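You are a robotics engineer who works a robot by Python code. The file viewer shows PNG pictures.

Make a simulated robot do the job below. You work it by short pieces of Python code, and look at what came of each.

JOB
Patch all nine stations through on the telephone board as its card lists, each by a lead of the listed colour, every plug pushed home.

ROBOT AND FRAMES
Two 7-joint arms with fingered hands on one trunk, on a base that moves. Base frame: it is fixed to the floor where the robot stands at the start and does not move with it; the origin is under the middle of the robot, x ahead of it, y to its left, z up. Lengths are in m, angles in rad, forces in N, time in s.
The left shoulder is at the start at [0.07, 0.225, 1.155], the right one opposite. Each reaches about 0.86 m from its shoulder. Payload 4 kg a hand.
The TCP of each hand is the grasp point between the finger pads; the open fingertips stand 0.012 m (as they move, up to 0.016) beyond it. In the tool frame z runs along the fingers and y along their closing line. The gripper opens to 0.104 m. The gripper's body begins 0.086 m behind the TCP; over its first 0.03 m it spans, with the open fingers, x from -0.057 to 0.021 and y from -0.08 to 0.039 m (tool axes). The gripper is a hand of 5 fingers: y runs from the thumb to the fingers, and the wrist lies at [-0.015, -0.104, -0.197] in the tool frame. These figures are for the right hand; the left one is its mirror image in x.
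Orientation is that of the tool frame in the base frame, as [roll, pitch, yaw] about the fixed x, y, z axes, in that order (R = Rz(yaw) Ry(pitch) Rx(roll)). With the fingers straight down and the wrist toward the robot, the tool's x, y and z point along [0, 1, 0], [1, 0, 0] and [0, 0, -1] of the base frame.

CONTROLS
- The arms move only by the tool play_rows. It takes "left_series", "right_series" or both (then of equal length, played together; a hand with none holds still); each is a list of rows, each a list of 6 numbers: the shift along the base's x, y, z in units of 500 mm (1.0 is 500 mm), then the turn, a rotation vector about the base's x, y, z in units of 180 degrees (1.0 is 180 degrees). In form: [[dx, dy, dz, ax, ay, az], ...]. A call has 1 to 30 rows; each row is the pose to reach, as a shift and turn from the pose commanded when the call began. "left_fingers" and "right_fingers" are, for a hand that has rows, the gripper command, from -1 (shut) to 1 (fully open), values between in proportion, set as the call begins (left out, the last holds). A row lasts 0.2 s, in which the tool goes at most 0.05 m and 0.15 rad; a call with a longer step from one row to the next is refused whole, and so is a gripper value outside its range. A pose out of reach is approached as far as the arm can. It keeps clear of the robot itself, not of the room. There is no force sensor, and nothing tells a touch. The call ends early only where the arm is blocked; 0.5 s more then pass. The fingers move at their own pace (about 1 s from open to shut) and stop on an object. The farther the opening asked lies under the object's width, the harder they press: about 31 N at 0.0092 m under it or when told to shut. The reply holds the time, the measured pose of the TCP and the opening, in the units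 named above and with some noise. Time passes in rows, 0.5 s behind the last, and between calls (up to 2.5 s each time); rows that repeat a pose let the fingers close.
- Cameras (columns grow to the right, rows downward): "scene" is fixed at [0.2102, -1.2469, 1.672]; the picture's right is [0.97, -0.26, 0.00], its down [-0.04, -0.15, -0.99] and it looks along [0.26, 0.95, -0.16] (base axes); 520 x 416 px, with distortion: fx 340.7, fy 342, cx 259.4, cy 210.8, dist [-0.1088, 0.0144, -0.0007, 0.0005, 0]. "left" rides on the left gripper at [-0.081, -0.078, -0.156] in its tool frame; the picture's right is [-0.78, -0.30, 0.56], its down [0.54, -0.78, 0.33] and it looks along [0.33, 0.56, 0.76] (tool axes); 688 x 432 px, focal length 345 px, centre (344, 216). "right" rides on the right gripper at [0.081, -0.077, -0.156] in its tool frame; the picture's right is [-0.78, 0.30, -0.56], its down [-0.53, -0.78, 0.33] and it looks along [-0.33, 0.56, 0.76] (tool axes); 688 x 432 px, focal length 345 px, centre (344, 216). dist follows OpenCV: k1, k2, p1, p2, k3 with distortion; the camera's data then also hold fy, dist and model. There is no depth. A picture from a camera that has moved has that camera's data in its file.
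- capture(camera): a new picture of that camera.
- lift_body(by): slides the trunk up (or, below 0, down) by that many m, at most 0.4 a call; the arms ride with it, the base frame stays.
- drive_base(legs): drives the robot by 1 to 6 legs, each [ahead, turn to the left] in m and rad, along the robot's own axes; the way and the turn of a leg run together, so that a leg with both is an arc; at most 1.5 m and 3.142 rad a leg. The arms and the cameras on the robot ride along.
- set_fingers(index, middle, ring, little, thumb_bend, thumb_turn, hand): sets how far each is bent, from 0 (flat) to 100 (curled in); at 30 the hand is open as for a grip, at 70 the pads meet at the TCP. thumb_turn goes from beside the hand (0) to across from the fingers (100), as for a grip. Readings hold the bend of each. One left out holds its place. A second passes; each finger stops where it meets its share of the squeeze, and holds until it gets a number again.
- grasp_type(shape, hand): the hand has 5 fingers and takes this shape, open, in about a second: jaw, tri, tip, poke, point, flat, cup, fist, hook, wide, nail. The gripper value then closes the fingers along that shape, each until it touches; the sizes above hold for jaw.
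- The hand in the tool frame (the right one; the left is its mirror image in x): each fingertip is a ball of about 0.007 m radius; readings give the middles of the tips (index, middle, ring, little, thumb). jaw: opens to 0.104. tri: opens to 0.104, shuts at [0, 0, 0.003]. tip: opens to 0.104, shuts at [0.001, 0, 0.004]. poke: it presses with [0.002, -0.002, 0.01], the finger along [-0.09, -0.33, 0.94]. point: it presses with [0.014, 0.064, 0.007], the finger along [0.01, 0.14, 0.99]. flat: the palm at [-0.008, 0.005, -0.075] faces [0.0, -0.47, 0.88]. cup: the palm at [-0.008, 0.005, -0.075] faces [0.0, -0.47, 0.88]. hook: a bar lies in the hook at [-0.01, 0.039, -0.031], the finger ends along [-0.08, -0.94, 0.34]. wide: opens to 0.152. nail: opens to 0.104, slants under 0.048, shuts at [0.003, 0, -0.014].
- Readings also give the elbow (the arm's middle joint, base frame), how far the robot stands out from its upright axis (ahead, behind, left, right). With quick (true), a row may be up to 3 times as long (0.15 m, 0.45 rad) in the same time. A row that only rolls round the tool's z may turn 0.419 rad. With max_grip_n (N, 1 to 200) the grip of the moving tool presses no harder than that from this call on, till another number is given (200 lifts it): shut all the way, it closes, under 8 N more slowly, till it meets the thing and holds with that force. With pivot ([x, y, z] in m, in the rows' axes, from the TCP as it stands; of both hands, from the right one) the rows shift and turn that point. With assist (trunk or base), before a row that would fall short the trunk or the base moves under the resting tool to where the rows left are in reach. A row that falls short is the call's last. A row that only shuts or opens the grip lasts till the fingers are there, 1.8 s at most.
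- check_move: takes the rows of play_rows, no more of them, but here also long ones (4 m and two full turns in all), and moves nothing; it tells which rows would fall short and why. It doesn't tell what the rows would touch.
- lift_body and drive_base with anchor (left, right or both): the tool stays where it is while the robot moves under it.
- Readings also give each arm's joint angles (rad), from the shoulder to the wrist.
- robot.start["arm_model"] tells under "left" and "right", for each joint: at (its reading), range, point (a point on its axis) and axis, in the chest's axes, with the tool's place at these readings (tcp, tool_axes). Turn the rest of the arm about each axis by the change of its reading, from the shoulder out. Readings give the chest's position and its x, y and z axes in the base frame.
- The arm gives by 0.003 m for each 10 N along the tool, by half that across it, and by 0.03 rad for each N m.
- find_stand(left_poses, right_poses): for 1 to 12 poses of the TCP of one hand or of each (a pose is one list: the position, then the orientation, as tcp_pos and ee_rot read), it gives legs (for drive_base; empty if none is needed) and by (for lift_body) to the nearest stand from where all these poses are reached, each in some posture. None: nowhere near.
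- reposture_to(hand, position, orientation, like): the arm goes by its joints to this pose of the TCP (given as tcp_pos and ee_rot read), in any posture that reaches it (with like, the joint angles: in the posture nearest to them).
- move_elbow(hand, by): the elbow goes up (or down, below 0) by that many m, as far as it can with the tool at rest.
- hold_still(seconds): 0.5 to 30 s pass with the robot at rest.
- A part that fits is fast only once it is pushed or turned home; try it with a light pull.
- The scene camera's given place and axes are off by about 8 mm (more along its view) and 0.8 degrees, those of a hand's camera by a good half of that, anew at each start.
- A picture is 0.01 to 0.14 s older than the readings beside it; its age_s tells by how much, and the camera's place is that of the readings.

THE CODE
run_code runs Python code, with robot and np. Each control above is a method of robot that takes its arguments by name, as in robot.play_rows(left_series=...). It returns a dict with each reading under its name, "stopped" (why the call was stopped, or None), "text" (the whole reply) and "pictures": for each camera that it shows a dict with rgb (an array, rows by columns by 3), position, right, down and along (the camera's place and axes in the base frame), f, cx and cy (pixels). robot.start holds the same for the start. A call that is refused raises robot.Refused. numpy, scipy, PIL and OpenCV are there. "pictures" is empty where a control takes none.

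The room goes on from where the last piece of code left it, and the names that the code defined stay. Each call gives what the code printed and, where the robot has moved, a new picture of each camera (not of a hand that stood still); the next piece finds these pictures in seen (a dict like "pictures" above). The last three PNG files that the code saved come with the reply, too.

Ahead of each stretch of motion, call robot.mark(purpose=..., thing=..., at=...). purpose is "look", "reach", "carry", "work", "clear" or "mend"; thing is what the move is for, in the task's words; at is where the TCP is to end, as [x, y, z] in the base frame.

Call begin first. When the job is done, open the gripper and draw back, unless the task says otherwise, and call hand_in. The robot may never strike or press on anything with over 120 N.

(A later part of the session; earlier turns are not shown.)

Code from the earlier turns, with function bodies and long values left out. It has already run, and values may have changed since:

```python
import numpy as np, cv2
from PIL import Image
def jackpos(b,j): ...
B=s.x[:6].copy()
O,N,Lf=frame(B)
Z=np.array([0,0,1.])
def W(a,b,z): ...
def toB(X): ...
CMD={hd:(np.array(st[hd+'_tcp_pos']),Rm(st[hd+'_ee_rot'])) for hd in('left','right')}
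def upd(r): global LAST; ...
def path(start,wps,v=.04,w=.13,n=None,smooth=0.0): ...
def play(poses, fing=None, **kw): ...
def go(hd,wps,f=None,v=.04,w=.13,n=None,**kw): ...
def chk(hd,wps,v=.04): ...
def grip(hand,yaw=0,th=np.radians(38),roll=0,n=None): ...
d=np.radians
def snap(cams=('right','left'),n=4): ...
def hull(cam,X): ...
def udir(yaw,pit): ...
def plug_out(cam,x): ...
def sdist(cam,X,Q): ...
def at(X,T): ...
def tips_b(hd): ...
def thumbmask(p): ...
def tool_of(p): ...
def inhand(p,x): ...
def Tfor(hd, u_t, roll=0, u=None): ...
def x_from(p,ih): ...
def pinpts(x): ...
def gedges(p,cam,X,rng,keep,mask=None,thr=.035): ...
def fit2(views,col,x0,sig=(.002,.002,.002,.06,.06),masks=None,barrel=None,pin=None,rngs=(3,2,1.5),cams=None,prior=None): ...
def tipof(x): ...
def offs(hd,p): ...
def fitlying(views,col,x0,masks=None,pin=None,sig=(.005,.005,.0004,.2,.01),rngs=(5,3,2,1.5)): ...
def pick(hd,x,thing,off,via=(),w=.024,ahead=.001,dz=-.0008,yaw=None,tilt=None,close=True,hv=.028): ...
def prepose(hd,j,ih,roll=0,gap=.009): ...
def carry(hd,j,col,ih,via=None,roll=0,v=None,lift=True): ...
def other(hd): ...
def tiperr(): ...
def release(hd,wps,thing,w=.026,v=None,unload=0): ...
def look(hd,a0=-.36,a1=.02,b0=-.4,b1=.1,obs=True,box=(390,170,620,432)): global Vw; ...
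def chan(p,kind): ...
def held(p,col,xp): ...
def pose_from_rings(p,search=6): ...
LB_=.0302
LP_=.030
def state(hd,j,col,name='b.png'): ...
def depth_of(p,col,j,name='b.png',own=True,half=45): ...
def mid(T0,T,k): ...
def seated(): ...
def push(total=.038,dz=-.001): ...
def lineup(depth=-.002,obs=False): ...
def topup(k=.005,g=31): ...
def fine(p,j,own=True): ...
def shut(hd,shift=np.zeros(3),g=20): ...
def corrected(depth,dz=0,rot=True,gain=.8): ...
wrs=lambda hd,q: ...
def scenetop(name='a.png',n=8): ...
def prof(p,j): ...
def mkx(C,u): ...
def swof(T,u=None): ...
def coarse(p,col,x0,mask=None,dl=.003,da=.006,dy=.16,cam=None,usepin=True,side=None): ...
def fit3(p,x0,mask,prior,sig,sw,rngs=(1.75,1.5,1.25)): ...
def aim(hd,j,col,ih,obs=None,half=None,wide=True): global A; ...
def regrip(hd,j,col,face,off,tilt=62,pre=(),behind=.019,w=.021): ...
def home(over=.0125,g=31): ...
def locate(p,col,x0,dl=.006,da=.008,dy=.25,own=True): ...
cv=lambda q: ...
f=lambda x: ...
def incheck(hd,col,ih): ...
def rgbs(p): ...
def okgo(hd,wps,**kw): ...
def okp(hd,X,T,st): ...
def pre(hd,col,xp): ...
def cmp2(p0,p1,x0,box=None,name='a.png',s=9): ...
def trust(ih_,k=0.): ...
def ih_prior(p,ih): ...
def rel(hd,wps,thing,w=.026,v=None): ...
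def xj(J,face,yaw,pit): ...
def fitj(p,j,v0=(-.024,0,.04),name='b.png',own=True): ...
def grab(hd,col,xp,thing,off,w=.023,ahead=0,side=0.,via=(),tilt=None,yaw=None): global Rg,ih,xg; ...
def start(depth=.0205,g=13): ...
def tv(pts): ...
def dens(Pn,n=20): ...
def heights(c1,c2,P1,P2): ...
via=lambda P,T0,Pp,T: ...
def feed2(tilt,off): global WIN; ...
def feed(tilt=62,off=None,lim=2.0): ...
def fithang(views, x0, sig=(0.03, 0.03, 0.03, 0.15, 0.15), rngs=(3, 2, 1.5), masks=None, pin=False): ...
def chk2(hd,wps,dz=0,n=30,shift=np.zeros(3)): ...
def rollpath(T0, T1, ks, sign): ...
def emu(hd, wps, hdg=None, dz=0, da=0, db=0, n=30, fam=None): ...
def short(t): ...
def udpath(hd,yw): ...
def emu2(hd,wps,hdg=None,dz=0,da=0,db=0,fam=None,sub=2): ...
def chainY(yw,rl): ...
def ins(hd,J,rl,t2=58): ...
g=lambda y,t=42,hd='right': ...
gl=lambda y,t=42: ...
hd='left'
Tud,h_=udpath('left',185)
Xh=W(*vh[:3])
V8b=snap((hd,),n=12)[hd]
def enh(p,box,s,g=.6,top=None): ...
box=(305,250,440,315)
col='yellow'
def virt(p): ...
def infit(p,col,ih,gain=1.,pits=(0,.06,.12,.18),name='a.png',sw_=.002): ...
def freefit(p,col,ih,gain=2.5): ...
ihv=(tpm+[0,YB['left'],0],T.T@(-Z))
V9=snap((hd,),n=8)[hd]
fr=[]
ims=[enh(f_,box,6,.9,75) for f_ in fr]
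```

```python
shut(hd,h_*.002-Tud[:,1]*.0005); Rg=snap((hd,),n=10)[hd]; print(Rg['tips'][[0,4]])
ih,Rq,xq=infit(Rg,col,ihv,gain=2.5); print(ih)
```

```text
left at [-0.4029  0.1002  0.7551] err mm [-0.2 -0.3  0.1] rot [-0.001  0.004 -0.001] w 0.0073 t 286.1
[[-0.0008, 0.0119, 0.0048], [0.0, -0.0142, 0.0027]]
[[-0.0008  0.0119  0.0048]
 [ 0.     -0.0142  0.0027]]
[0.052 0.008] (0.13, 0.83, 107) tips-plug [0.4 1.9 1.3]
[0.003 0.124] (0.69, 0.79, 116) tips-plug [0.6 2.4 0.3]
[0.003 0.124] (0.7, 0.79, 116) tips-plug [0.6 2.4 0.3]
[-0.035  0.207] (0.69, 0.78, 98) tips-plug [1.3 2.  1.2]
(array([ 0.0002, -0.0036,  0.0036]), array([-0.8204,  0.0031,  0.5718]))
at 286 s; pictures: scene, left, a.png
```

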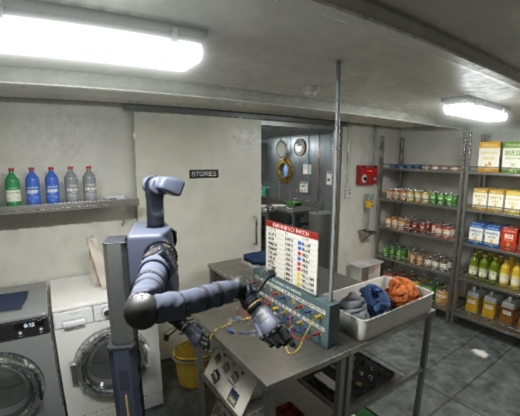

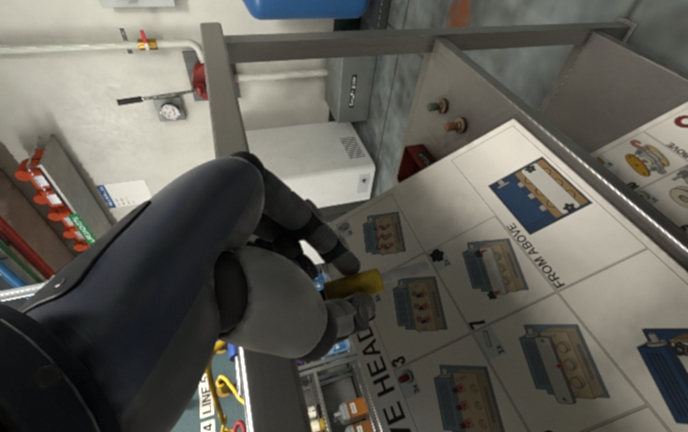

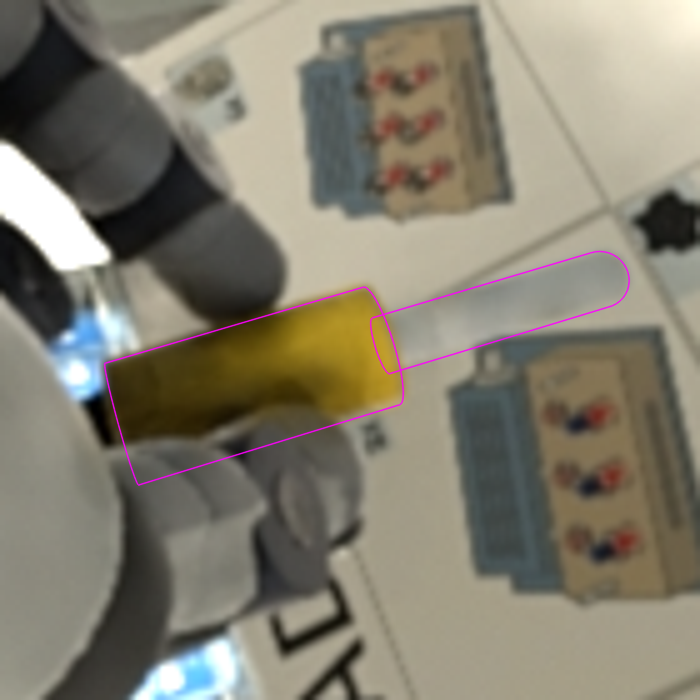

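```python
import inspect
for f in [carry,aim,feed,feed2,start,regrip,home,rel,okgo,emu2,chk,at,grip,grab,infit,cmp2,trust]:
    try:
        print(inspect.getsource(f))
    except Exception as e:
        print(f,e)
```

```text
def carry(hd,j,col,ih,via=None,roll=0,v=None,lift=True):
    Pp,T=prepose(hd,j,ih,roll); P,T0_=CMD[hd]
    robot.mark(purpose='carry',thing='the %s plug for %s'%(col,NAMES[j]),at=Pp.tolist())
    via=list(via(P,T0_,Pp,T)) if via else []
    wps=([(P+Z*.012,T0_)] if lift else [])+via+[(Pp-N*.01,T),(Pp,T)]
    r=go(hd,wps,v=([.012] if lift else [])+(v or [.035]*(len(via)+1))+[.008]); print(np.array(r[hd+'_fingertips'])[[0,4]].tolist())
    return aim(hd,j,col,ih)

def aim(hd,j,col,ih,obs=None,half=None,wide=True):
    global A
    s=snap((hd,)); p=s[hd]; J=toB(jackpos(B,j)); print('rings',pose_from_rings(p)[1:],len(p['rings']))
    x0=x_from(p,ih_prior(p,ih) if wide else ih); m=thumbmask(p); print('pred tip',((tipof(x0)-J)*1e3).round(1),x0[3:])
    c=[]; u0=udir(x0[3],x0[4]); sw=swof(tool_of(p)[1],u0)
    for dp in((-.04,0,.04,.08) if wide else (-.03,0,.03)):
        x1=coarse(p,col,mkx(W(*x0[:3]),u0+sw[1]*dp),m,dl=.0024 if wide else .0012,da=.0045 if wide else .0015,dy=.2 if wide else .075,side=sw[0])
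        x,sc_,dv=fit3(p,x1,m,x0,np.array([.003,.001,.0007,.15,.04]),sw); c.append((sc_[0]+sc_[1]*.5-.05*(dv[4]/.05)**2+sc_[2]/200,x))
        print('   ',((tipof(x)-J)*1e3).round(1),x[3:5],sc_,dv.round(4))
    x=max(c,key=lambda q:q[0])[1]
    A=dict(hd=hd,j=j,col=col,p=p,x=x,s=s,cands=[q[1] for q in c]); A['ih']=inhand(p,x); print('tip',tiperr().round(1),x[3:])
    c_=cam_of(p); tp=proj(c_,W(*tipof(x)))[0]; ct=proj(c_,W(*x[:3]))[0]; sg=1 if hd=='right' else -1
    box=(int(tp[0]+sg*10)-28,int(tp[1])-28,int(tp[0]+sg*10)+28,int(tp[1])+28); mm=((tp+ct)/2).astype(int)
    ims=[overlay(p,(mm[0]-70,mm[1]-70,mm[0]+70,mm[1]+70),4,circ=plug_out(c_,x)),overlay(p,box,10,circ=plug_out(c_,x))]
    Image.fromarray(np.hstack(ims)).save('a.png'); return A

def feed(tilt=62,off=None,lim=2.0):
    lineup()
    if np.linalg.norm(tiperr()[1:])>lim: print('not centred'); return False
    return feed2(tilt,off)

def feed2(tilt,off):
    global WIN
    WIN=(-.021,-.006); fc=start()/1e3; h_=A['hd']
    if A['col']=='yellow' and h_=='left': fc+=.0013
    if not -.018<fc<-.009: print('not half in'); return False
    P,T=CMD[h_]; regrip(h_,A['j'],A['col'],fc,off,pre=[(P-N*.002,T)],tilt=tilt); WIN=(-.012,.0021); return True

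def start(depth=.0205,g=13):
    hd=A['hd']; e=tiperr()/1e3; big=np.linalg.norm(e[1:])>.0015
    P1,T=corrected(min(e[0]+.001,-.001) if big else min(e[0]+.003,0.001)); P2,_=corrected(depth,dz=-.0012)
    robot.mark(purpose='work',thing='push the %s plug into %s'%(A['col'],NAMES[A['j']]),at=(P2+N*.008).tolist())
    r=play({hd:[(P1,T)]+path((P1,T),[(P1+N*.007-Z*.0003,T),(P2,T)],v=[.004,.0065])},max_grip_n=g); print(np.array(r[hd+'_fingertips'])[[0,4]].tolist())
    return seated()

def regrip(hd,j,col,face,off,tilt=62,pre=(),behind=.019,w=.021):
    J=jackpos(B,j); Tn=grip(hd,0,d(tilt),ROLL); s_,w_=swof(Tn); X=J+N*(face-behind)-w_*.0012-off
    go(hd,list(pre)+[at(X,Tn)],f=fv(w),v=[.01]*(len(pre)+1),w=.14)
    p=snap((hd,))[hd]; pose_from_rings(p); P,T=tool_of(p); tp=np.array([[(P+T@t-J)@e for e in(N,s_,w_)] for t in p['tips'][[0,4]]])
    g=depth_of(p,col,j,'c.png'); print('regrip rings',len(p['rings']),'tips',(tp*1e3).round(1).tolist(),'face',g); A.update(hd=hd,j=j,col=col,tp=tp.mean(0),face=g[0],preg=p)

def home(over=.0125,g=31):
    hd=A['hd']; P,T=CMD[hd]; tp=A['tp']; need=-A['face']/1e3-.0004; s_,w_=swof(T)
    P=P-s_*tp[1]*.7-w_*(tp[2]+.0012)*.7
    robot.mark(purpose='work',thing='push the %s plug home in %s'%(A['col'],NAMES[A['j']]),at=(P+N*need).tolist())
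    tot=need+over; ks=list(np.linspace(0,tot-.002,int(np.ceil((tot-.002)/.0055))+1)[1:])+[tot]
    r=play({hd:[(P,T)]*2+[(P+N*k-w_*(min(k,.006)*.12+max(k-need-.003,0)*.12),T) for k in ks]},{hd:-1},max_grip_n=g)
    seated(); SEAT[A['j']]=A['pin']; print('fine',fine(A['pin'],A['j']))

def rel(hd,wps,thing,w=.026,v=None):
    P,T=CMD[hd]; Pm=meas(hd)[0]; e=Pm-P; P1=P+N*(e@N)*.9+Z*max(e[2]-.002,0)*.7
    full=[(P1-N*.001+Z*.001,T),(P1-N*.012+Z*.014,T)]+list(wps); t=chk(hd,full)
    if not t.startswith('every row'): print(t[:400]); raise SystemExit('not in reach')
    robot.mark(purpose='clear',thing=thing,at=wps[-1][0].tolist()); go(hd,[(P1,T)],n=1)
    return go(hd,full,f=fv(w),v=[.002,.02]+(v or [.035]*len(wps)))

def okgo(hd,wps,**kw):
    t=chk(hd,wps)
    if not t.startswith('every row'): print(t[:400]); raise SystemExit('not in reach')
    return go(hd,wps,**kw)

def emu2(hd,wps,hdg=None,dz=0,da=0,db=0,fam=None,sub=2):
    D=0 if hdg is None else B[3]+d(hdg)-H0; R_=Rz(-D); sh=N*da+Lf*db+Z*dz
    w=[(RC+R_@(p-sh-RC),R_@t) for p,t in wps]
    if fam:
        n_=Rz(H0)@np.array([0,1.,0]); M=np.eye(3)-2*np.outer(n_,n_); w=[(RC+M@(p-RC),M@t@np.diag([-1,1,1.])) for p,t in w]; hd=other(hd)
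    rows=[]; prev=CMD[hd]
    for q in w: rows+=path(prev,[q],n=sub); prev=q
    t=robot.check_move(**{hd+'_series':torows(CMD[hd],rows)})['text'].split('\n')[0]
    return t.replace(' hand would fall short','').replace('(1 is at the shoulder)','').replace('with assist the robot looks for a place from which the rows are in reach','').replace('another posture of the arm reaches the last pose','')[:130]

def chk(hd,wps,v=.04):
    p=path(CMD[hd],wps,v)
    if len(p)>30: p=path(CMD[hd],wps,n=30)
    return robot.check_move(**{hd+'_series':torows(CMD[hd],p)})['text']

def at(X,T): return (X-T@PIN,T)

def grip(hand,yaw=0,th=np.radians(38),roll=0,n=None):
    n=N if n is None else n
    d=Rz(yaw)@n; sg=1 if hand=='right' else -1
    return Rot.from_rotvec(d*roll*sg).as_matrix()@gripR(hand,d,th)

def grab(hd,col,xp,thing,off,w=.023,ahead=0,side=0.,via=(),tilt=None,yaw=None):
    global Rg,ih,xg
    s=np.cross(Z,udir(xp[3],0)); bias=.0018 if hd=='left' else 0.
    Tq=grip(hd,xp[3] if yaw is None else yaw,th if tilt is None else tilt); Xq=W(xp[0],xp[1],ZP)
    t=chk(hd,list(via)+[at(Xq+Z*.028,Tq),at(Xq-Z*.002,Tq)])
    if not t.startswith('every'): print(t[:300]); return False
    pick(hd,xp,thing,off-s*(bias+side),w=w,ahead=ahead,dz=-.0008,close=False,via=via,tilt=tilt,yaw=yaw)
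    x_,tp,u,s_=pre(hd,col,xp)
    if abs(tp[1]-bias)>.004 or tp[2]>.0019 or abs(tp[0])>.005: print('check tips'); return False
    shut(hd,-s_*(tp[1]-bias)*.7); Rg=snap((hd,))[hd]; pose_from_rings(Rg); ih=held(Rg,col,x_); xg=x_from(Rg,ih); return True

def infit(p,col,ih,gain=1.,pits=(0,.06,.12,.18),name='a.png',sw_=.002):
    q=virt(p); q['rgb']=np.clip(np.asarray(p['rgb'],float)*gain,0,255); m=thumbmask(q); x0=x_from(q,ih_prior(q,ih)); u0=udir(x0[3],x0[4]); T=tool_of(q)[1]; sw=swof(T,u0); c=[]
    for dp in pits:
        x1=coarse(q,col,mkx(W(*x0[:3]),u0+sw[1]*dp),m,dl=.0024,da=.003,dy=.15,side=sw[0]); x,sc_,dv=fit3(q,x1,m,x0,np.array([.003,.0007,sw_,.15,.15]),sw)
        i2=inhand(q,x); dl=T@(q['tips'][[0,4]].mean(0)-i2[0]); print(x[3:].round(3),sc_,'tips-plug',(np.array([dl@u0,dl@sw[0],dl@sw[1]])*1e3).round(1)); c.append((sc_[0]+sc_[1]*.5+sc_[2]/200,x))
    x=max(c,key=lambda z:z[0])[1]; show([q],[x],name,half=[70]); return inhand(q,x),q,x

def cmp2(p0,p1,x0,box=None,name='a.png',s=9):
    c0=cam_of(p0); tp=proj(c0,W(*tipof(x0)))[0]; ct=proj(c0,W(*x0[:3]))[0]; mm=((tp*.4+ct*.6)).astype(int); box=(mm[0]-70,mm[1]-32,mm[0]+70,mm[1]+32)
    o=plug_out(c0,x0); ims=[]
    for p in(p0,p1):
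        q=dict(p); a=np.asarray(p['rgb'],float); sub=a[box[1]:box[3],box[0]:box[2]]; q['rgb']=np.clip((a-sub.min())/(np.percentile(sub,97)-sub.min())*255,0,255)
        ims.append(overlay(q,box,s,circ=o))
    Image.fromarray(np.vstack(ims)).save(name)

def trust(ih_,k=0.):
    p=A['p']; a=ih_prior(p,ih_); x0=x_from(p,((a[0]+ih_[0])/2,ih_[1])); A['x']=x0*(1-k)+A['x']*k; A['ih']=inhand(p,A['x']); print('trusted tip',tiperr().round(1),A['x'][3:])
at 286 s; pictures: none, as the robot has not moved
```

```python
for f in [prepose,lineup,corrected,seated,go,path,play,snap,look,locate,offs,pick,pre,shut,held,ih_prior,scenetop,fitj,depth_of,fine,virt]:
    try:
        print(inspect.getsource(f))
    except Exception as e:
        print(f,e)
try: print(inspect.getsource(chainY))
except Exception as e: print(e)
s=snap(('scene','left','right'))
Image.fromarray(s['scene']['rgb']).resize((1560,1248),Image.LANCZOS).save('a.png')
Image.fromarray(np.vstack([s['left']['rgb'],s['right']['rgb']])).save('b.png')
print(toB(CMD['left'][0]),CMD['left'][1])
```

```text
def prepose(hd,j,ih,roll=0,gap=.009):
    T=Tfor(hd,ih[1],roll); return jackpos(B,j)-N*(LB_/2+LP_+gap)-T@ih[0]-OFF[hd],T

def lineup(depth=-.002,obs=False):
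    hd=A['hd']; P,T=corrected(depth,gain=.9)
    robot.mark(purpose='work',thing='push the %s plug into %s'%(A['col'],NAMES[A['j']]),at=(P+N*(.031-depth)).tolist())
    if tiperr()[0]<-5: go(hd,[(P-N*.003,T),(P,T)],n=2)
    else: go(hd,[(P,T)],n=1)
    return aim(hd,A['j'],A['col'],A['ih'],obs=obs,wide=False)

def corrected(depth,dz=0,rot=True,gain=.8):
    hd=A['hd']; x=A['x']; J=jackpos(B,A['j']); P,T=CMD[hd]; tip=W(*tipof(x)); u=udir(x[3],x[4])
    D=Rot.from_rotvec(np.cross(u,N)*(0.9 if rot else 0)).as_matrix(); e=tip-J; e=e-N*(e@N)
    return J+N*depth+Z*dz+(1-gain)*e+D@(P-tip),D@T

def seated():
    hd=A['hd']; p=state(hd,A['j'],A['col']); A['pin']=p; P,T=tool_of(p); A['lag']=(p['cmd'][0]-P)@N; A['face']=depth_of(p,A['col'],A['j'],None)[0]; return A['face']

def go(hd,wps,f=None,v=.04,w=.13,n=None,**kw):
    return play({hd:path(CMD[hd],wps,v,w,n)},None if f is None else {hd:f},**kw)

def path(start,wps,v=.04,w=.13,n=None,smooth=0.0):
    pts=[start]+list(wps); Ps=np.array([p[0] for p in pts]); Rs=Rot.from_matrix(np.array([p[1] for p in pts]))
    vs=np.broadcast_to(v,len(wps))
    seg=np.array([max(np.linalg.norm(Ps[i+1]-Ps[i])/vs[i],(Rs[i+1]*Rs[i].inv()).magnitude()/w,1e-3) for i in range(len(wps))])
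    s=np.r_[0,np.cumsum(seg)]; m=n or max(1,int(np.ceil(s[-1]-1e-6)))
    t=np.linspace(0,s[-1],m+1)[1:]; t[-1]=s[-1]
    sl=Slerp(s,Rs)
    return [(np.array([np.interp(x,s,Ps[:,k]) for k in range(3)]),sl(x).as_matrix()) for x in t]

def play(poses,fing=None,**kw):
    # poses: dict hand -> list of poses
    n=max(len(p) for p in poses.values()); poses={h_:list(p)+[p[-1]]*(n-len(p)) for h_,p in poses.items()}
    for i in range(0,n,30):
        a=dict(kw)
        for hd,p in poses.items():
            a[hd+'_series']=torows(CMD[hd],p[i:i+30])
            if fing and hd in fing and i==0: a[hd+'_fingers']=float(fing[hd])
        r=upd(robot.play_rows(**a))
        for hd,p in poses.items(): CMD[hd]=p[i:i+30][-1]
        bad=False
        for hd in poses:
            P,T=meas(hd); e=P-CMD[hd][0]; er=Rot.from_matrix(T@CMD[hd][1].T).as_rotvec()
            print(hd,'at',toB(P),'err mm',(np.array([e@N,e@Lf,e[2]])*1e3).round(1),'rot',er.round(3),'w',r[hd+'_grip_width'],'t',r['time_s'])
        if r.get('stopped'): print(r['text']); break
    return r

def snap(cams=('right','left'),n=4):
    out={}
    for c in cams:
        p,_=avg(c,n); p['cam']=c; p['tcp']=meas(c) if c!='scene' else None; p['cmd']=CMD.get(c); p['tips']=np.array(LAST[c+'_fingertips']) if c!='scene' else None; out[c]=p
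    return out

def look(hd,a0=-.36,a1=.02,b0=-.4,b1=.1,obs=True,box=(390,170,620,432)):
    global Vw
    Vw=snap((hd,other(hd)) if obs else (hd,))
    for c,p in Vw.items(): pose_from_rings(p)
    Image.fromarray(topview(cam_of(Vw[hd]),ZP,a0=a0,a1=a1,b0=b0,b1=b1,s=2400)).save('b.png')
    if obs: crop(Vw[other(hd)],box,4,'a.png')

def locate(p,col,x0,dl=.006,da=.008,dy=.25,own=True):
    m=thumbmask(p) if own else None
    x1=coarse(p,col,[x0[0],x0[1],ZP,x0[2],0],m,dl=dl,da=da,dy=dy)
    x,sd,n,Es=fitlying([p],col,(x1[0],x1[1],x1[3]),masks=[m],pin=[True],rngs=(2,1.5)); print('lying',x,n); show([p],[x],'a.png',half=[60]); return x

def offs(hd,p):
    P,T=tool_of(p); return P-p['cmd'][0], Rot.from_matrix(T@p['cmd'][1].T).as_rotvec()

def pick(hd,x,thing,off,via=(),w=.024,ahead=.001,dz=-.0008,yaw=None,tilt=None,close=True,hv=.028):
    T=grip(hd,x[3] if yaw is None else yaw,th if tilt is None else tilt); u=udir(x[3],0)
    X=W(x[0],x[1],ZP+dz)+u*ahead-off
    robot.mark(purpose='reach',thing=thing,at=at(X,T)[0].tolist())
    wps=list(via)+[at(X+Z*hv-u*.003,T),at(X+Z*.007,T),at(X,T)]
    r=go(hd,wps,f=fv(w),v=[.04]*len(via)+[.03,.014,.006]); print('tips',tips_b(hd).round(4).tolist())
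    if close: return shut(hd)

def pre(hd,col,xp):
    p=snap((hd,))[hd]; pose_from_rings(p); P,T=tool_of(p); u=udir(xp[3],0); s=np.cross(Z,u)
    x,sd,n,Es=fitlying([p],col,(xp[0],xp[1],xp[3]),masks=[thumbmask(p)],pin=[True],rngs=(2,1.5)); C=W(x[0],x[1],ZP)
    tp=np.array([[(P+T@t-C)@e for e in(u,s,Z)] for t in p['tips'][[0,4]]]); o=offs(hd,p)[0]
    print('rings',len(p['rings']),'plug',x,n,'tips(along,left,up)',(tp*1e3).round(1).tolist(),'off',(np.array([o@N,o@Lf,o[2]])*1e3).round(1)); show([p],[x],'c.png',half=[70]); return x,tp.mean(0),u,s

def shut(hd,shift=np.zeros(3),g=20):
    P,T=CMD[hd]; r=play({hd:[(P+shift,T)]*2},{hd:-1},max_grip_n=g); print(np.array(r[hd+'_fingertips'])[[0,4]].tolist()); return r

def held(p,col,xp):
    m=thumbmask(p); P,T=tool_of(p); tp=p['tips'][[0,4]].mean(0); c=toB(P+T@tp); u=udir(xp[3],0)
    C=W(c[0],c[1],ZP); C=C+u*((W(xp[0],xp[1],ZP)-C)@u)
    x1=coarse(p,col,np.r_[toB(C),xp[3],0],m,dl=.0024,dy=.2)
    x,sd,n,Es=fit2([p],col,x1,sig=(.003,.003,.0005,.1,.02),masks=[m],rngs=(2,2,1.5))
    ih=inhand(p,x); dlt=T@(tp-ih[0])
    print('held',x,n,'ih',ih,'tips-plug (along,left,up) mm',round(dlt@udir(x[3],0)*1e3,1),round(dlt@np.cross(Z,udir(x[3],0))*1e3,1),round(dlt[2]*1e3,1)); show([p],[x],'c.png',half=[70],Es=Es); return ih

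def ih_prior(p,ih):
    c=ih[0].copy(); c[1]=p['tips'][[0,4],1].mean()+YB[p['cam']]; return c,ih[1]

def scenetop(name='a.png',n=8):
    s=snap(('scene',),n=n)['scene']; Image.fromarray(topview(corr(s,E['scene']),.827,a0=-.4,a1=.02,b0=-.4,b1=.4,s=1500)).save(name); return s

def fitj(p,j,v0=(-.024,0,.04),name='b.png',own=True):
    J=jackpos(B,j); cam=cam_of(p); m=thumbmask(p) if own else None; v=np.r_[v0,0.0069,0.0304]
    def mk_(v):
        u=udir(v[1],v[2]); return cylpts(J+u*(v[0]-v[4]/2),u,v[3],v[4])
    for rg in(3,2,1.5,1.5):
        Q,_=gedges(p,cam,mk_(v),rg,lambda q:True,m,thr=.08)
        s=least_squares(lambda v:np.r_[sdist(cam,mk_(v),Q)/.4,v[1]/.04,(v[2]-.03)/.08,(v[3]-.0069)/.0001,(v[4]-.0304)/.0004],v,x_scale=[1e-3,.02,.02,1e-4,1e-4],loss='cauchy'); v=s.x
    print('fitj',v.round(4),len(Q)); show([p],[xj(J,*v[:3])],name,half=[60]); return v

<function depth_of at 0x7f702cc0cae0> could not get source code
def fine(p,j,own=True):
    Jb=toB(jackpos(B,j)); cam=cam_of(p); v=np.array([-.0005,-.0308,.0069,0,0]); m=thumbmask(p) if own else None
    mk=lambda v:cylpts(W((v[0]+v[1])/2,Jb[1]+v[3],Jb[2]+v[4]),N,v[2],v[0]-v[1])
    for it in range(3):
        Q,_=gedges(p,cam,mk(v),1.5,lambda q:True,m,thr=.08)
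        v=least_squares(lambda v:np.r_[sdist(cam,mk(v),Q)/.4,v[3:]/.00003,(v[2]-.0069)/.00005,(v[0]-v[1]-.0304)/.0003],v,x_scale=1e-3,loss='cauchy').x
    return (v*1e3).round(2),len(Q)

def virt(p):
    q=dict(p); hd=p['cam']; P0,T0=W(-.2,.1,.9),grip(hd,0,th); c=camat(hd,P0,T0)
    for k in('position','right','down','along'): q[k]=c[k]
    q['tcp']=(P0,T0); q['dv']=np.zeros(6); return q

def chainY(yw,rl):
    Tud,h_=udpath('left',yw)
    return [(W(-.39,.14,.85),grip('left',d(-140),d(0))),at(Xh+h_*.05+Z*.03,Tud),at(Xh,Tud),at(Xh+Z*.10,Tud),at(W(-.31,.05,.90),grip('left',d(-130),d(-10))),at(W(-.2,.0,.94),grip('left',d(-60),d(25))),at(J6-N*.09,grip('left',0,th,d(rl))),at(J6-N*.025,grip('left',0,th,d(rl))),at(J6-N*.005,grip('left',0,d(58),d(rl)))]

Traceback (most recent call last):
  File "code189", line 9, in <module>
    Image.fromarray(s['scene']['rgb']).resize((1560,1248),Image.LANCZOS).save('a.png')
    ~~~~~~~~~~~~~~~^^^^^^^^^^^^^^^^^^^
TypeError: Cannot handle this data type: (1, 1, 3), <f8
at 286 s; pictures: none, as the robot has not moved
```

```python
u8=lambda a:np.clip(a,0,255).astype(np.uint8)
Image.fromarray(u8(s['scene']['rgb'])).resize((1560,1248),Image.LANCZOS).save('a.png')
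Image.fromarray(np.vstack([u8(s['left']['rgb']),u8(s['right']['rgb'])])).save('b.png')
scenetop('c.png')
print(toB(CMD['left'][0]),CMD['left'][1], toB(Xh))
j=(1,5)
for rl in(0,5,10):
    Pp,T=prepose('left',j,ih,d(rl))
    wps=[at(Xh+Z*.10,Tud),at(W(-.32,0.0,.91),grip('left',d(-130),d(-10))),at(W(-.21,-.08,.94),grip('left',d(-60),d(25))),(Pp-N*.04,T),(Pp,T),(Pp+N*.025,T)]
    print(rl,chk('left',wps)[:300]); print(emu2('left',wps+[at(jackpos(B,j)-N*.03,grip('left',0,d(60),d(rl))),at(jackpos(B,j)-N*.005,grip('left',0,d(60),d(rl)))]))
```

```text
[-0.4027  0.1006  0.755 ] [[ 0.6509  0.2316  0.7229]
 [ 0.1549 -0.9728  0.1721]
 [ 0.7431 -0.     -0.6691]] [-0.3993  0.102   0.754 ]
0 left hand would fall short: row 30 (row 30: joint 7 at its end (1 is at the shoulder); short by 0.019 m and 0.0 rad; another posture of the arm reaches the last pose; with assist the robot looks for a place from which the rows are in reach)
left fingertips at the last pose, as now bent (base frame):
left: row 11, 12 (row 11: joint 7 at its end ; short by 0.004 m and 0.0 rad; ; )
5 every row is in reach
left fingertips at the last pose, as now bent (base frame): [[0.757, 0.289, 0.963], [0.726, 0.266, 1.002], [0.709, 0.256, 1.0], [0.698, 0.252, 0.998], [0.764, 0.264, 0.967]]
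every row is in reach
10 every row is in reach
left fingertips at the last pose, as now bent (base frame): [[0.757, 0.289, 0.962], [0.725, 0.269, 1.001], [0.708, 0.259, 1.0], [0.697, 0.254, 0.998], [0.763, 0.264, 0.967]]
every row is in reach
at 286 s; pictures: scene, a.png, b.png, c.png
```

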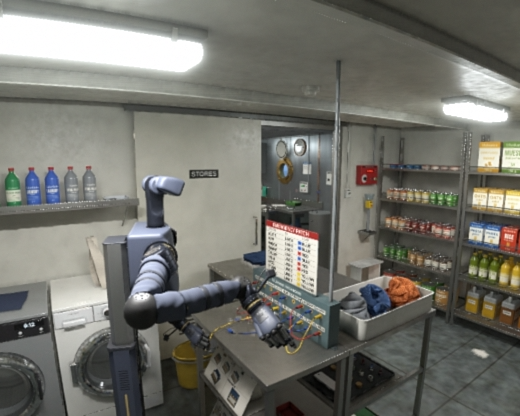

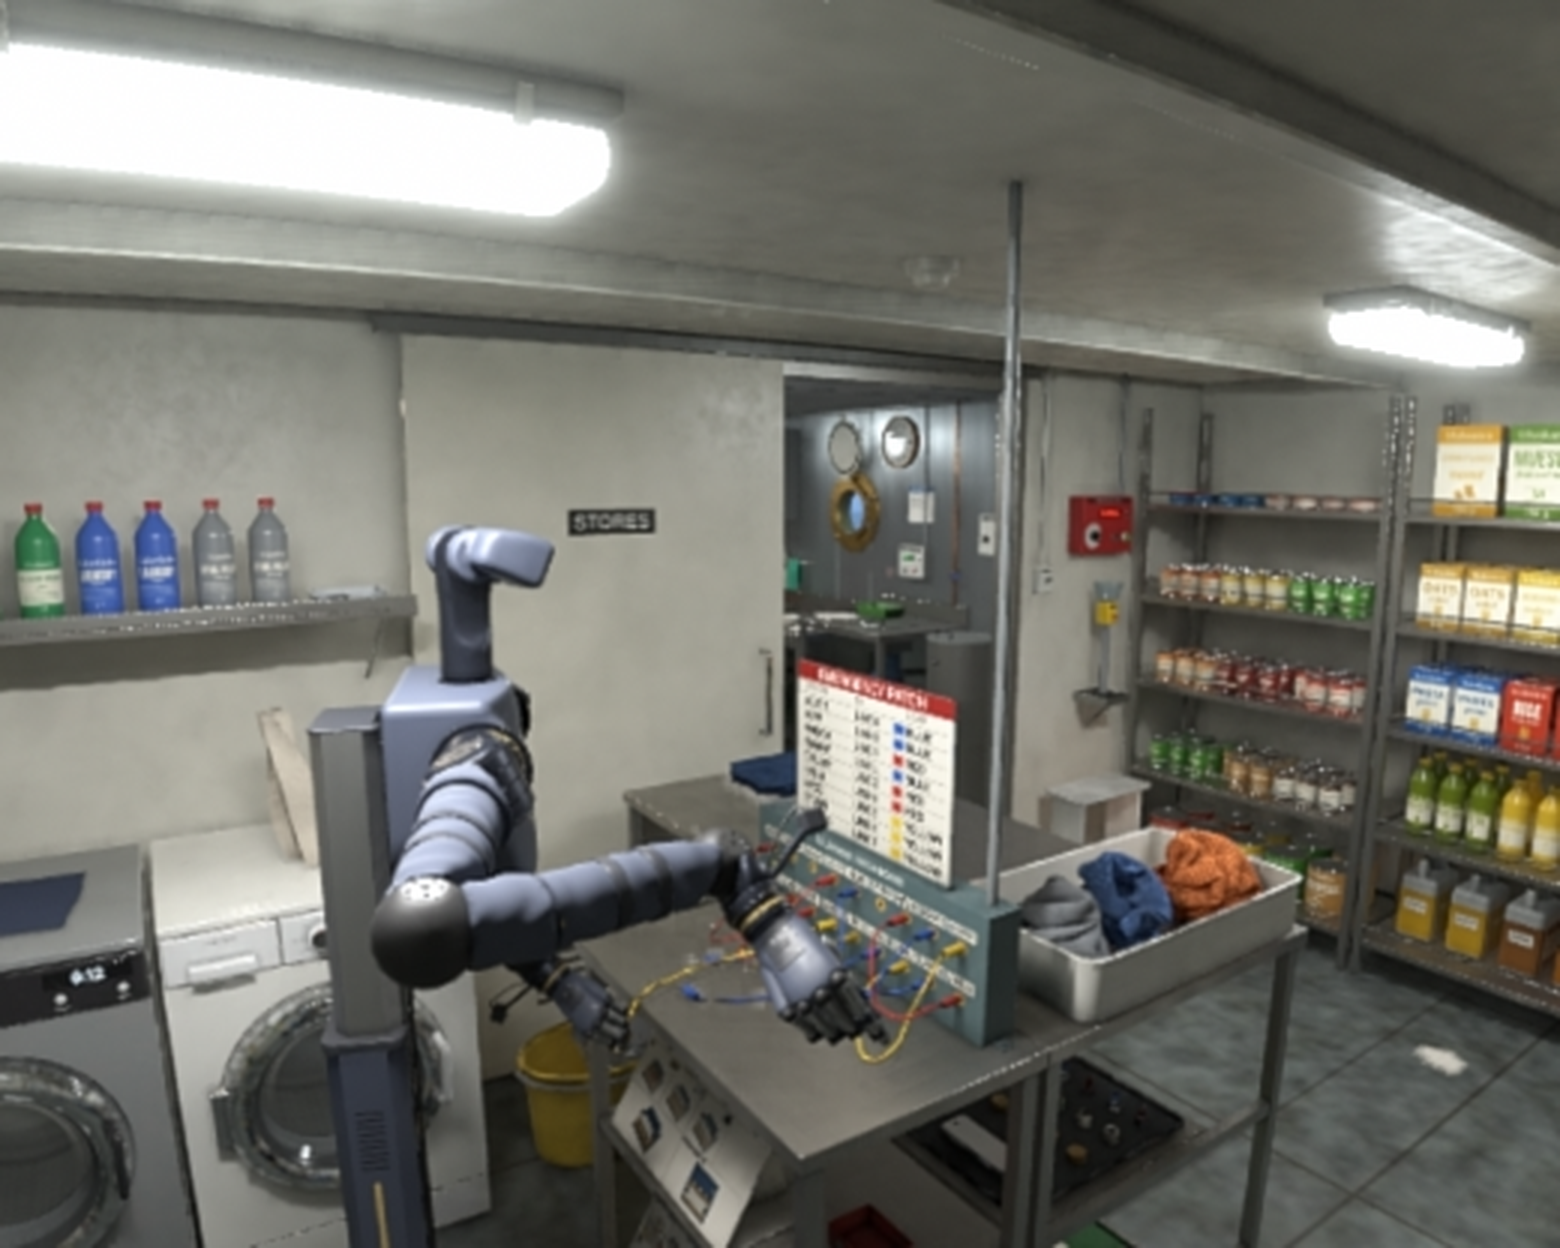

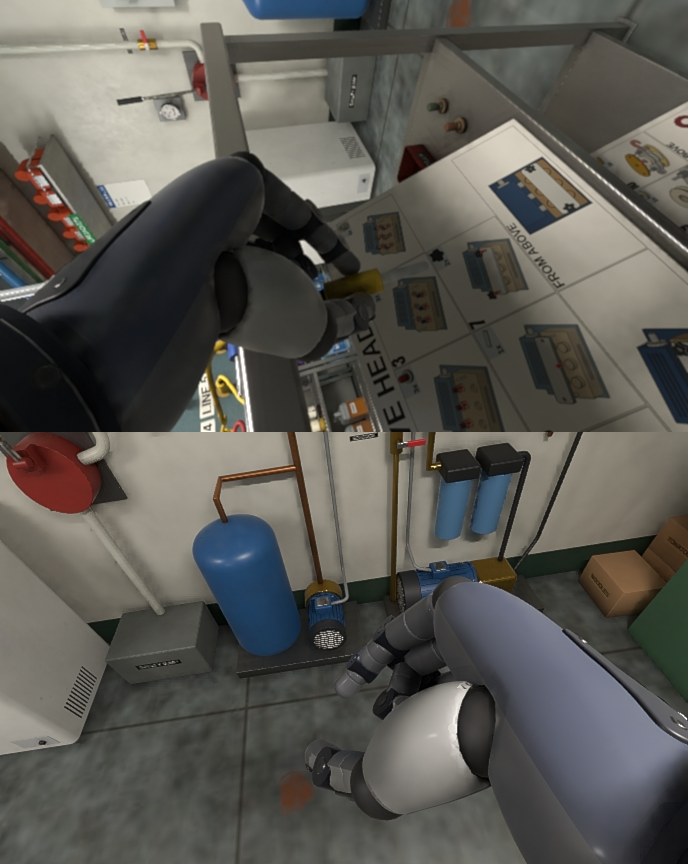

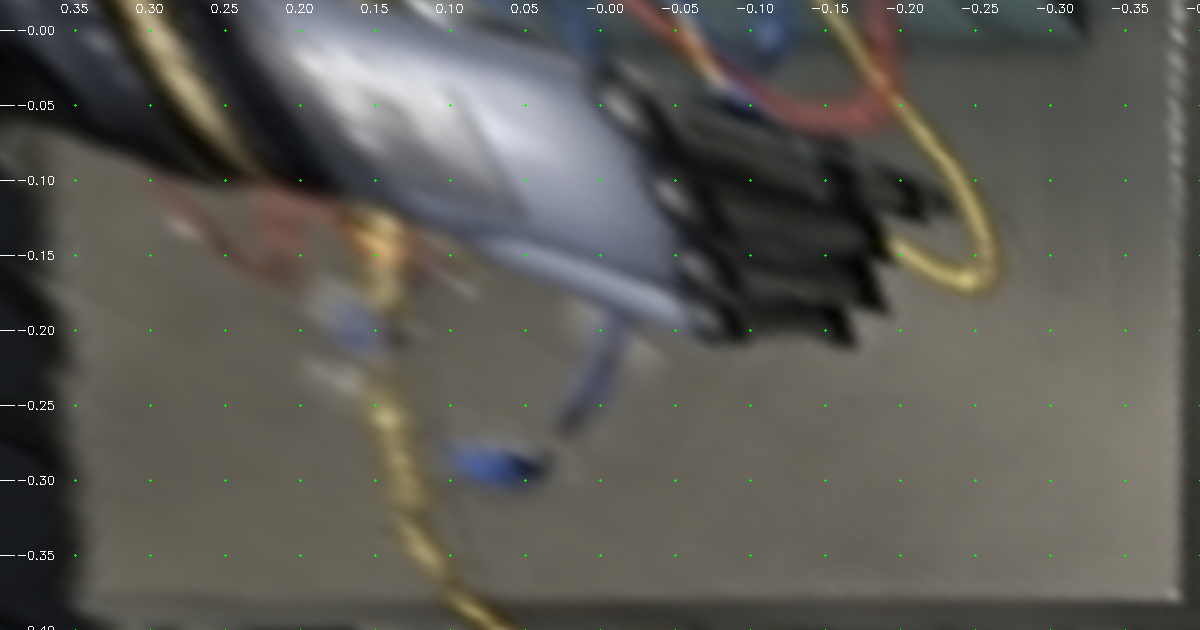

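```python
j=(1,5); hd='left'; col='yellow'; ROLL=d(8)
Pp,T=prepose(hd,j,ih,ROLL)
via=[at(Xh+Z*.07-N*.003,Tud),at(W(-.39,.075,.895),grip('left',d(-170),d(-38))),at(W(-.32,0.0,.925),grip('left',d(-130),d(-10))),at(W(-.21,-.08,.95),grip('left',d(-60),d(25))),(Pp-N*.06,T)]
t=chk(hd,via+[(Pp,T),(Pp+N*.02,T)]); print(t[:300]); print(emu2(hd,via+[(Pp,T),at(jackpos(B,j)-N*.03,grip('left',0,d(60),ROLL)),at(jackpos(B,j)-N*.005,grip('left',0,d(60),ROLL))]))
if t.startswith('every'):
    carry(hd,j,col,ih,via=lambda P,T0,Pp,T:via,roll=ROLL,v=[.025,.035,.035,.035,.035,.025],lift=False)
    cmp2(Rq,A['p'],xq,name='b.png')
```

```text
every row is in reach
left fingertips at the last pose, as now bent (base frame): [[0.753, 0.287, 0.963], [0.72, 0.267, 1.002], [0.704, 0.257, 1.0], [0.693, 0.252, 0.998], [0.759, 0.263, 0.967]]
every row is in reach
left at [-0.1225 -0.062   0.9674] err mm [0.6 1.4 1.3] rot [ 0.002 -0.002 -0.001] w 0.0104 t 292.8
left at [-0.0561 -0.0632  0.9682] err mm [-1.2 -1.3  0.9] rot [-0.001  0.002 -0.001] w 0.0092 t 294.0
[[-0.0007, 0.0116, 0.0041], [-0.0005, -0.011, 0.0027]]
rings (array([-2.6, -0.5,  1.6,  0.4, -0.4,  1.1]), 0.25) 5
pred tip [-10.4   2.   -0.7] [-0.0011 -0.0009]
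    [-10.7   1.8  -2. ] [ 0.0071 -0.0215] (0.4, 1.19, 107) [-0.0003 -0.0006 -0.0004  0.011  -0.0192]
    [-10.7   1.4  -0.4] [-0.0004  0.0075] (0.46, 1.19, 105) [-0.0003 -0.0007 -0.0002 -0.0004  0.0084]
    [-10.6   0.7   1.9] [-0.0142  0.0554] (0.92, 1.17, 103) [-0.0001 -0.0007 -0.     -0.0209  0.0538]
    [-10.6   0.7   1.9] [-0.0147  0.0556] (0.92, 1.17, 108) [-0.0001 -0.0007 -0.0001 -0.0214  0.054 ]
tip [-10.6   0.7   1.9] [-0.0147  0.0556]
at 294 s; pictures: scene, left, a.png, b.png
```

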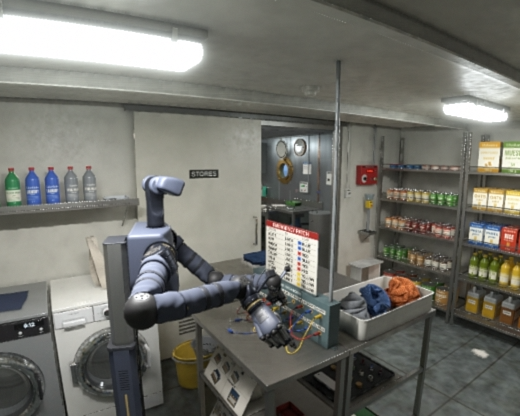

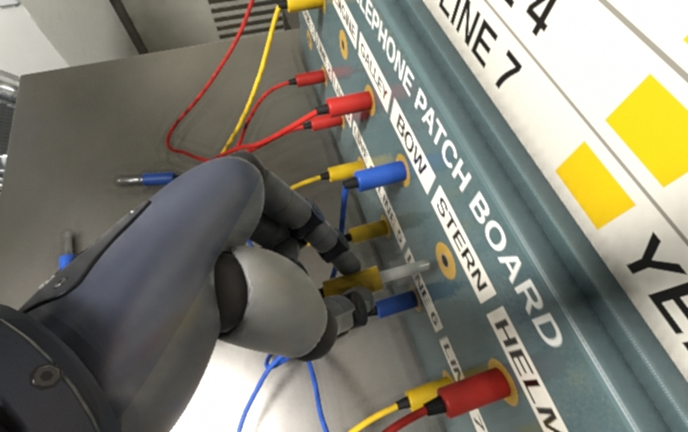

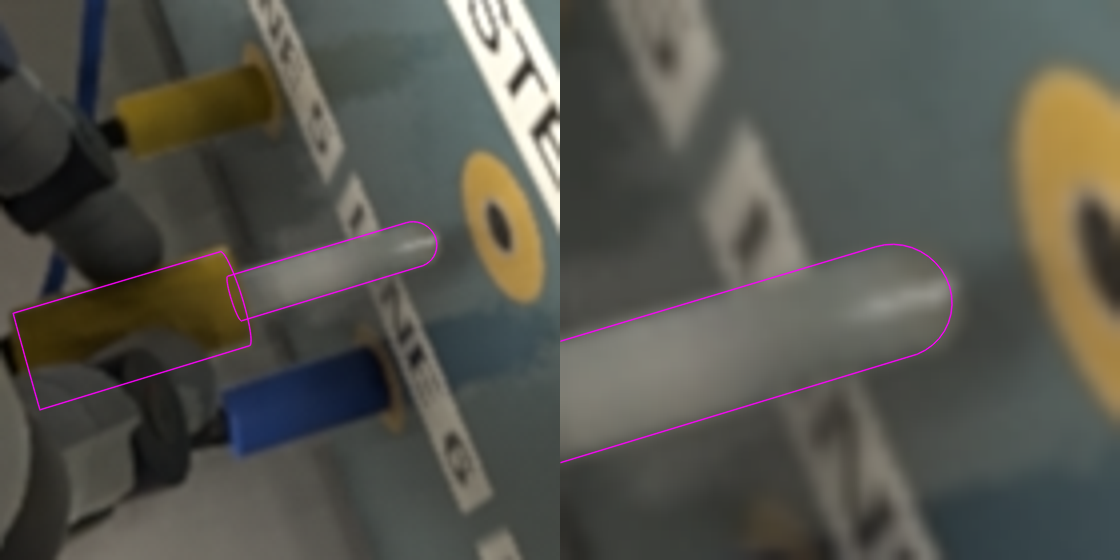

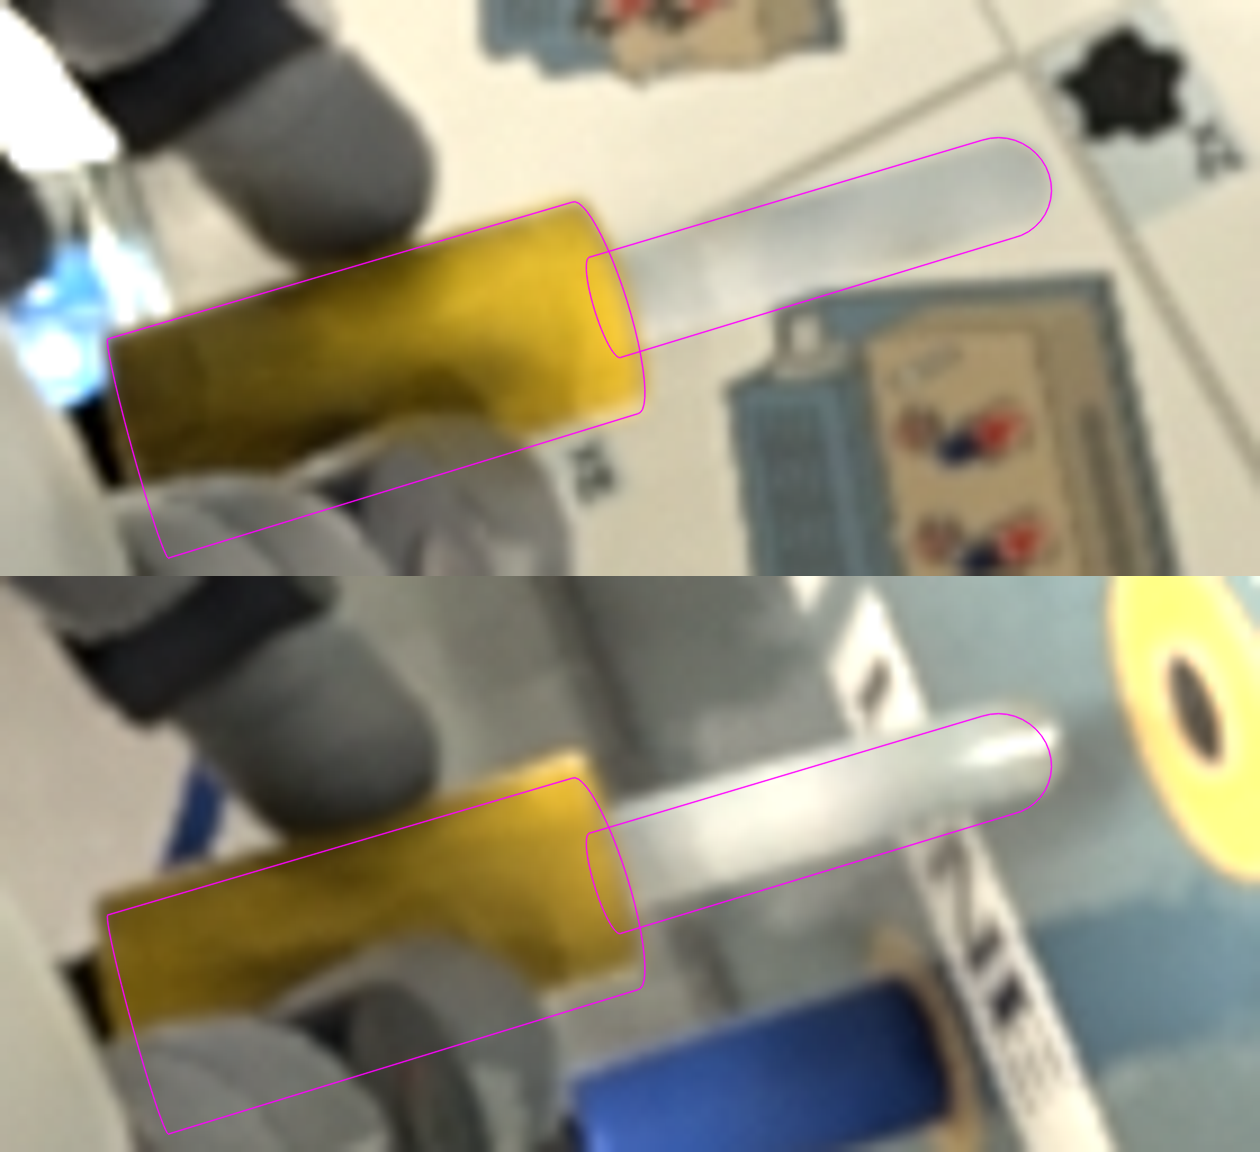

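```python
print(Rg['tips'][[0,4]],A['p']['tips'][[0,4]])
print('ih',ih,'now',A['ih'])
P,T=tool_of(A['p']); u0=udir(A['x'][3],A['x'][4]); sw=swof(T,u0)
dl=T@(A['p']['tips'][[0,4]].mean(0)-A['ih'][0]); print('tips-plug',np.array([dl@u0,dl@sw[0],dl@sw[1]])*1e3)
i2,q2,x2=infit(A['p'],col,ih,1.,pits=(-.04,0,.04,.08,.12),name='c.png'); print(i2)
x=x_from(A['p'],i2); print((tipof(x)-toB(jackpos(B,j)))*1e3,x[3:])
```

```text
[[-0.0008  0.0119  0.0048]
 [ 0.     -0.0142  0.0027]] [[-0.0007  0.0116  0.0041]
 [-0.0005 -0.011   0.0027]]
ih (array([ 0.0002, -0.0036,  0.0036]), array([-0.8204,  0.0031,  0.5718])) now (array([ 0.0003, -0.0026,  0.0035]), array([-0.85  , -0.0182,  0.5265]))
tips-plug [0.6669 2.9174 0.5892]
[0.013 0.108] (0.43, 1.19, 104) tips-plug [0.8 2.6 1.3]
[0.01  0.117] (0.43, 1.19, 107) tips-plug [0.8 2.6 1.4]
[-0.023  0.183] (0.93, 1.18, 105) tips-plug [0.6 2.6 1. ]
[-0.033  0.202] (1.01, 1.17, 105) tips-plug [0.2 2.2 2.1]
[-0.027  0.197] (1.01, 1.17, 100) tips-plug [0.5 2.6 1.2]
(array([ 0.0008, -0.0019,  0.005 ]), array([-0.862 , -0.0322,  0.506 ]))
[-10.2168   0.7397   1.5501] [-0.0254  0.0811]
at 294 s; pictures: c.png
```

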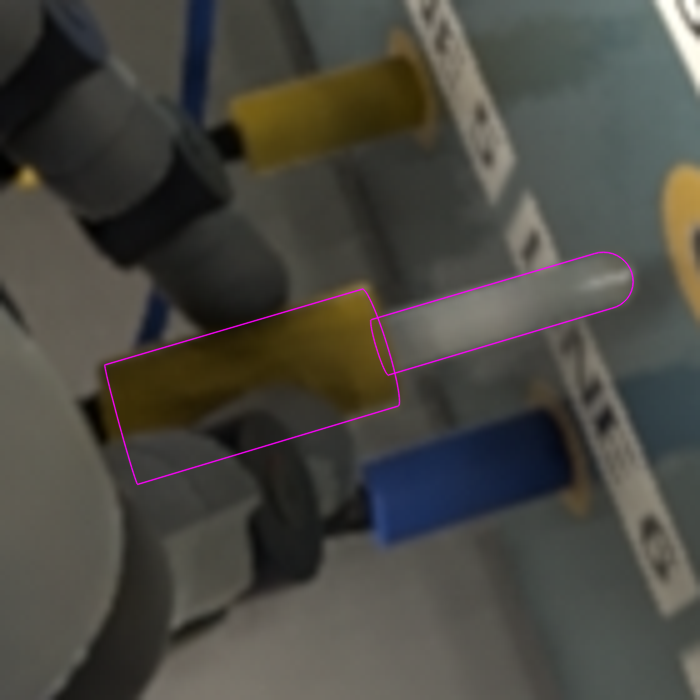

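```python
lineup(); cmp2(Rq,A['p'],xq,name='b.png'); print(A['p']['tips'][[0,4]],LP_,LB_)
```

```text
left at [-0.0471 -0.062   0.9666] err mm [-0.7  1.2 -1.2] rot [-0.001 -0.004  0.003] w 0.0092 t 294.8
rings (array([-1.4, -0.4,  0.2,  0.2,  0. ,  1.2]), 0.37) 3
pred tip [-2.1  1.4 -0.7] [0.0002 0.0088]
    [-2.1  1.2 -0.3] [-0.0014  0.0193] (1.75, 0.65, 116) [ 0.     -0.0001 -0.0001 -0.0029  0.0102]
    [-2.1  1.2 -0.3] [-0.0011  0.0197] (1.74, 0.65, 116) [ 0.     -0.0001 -0.0001 -0.0026  0.0106]
    [-2.1  1.2 -0.3] [-0.0013  0.0195] (1.74, 0.65, 118) [ 0.     -0.0001 -0.0001 -0.0028  0.0104]
tip [-2.1  1.2 -0.3] [-0.0014  0.0193]
[[-0.0007  0.0116  0.0041]
 [-0.0005 -0.011   0.0027]] 0.03 0.0302
at 295 s; pictures: scene, left, a.png, b.png
```

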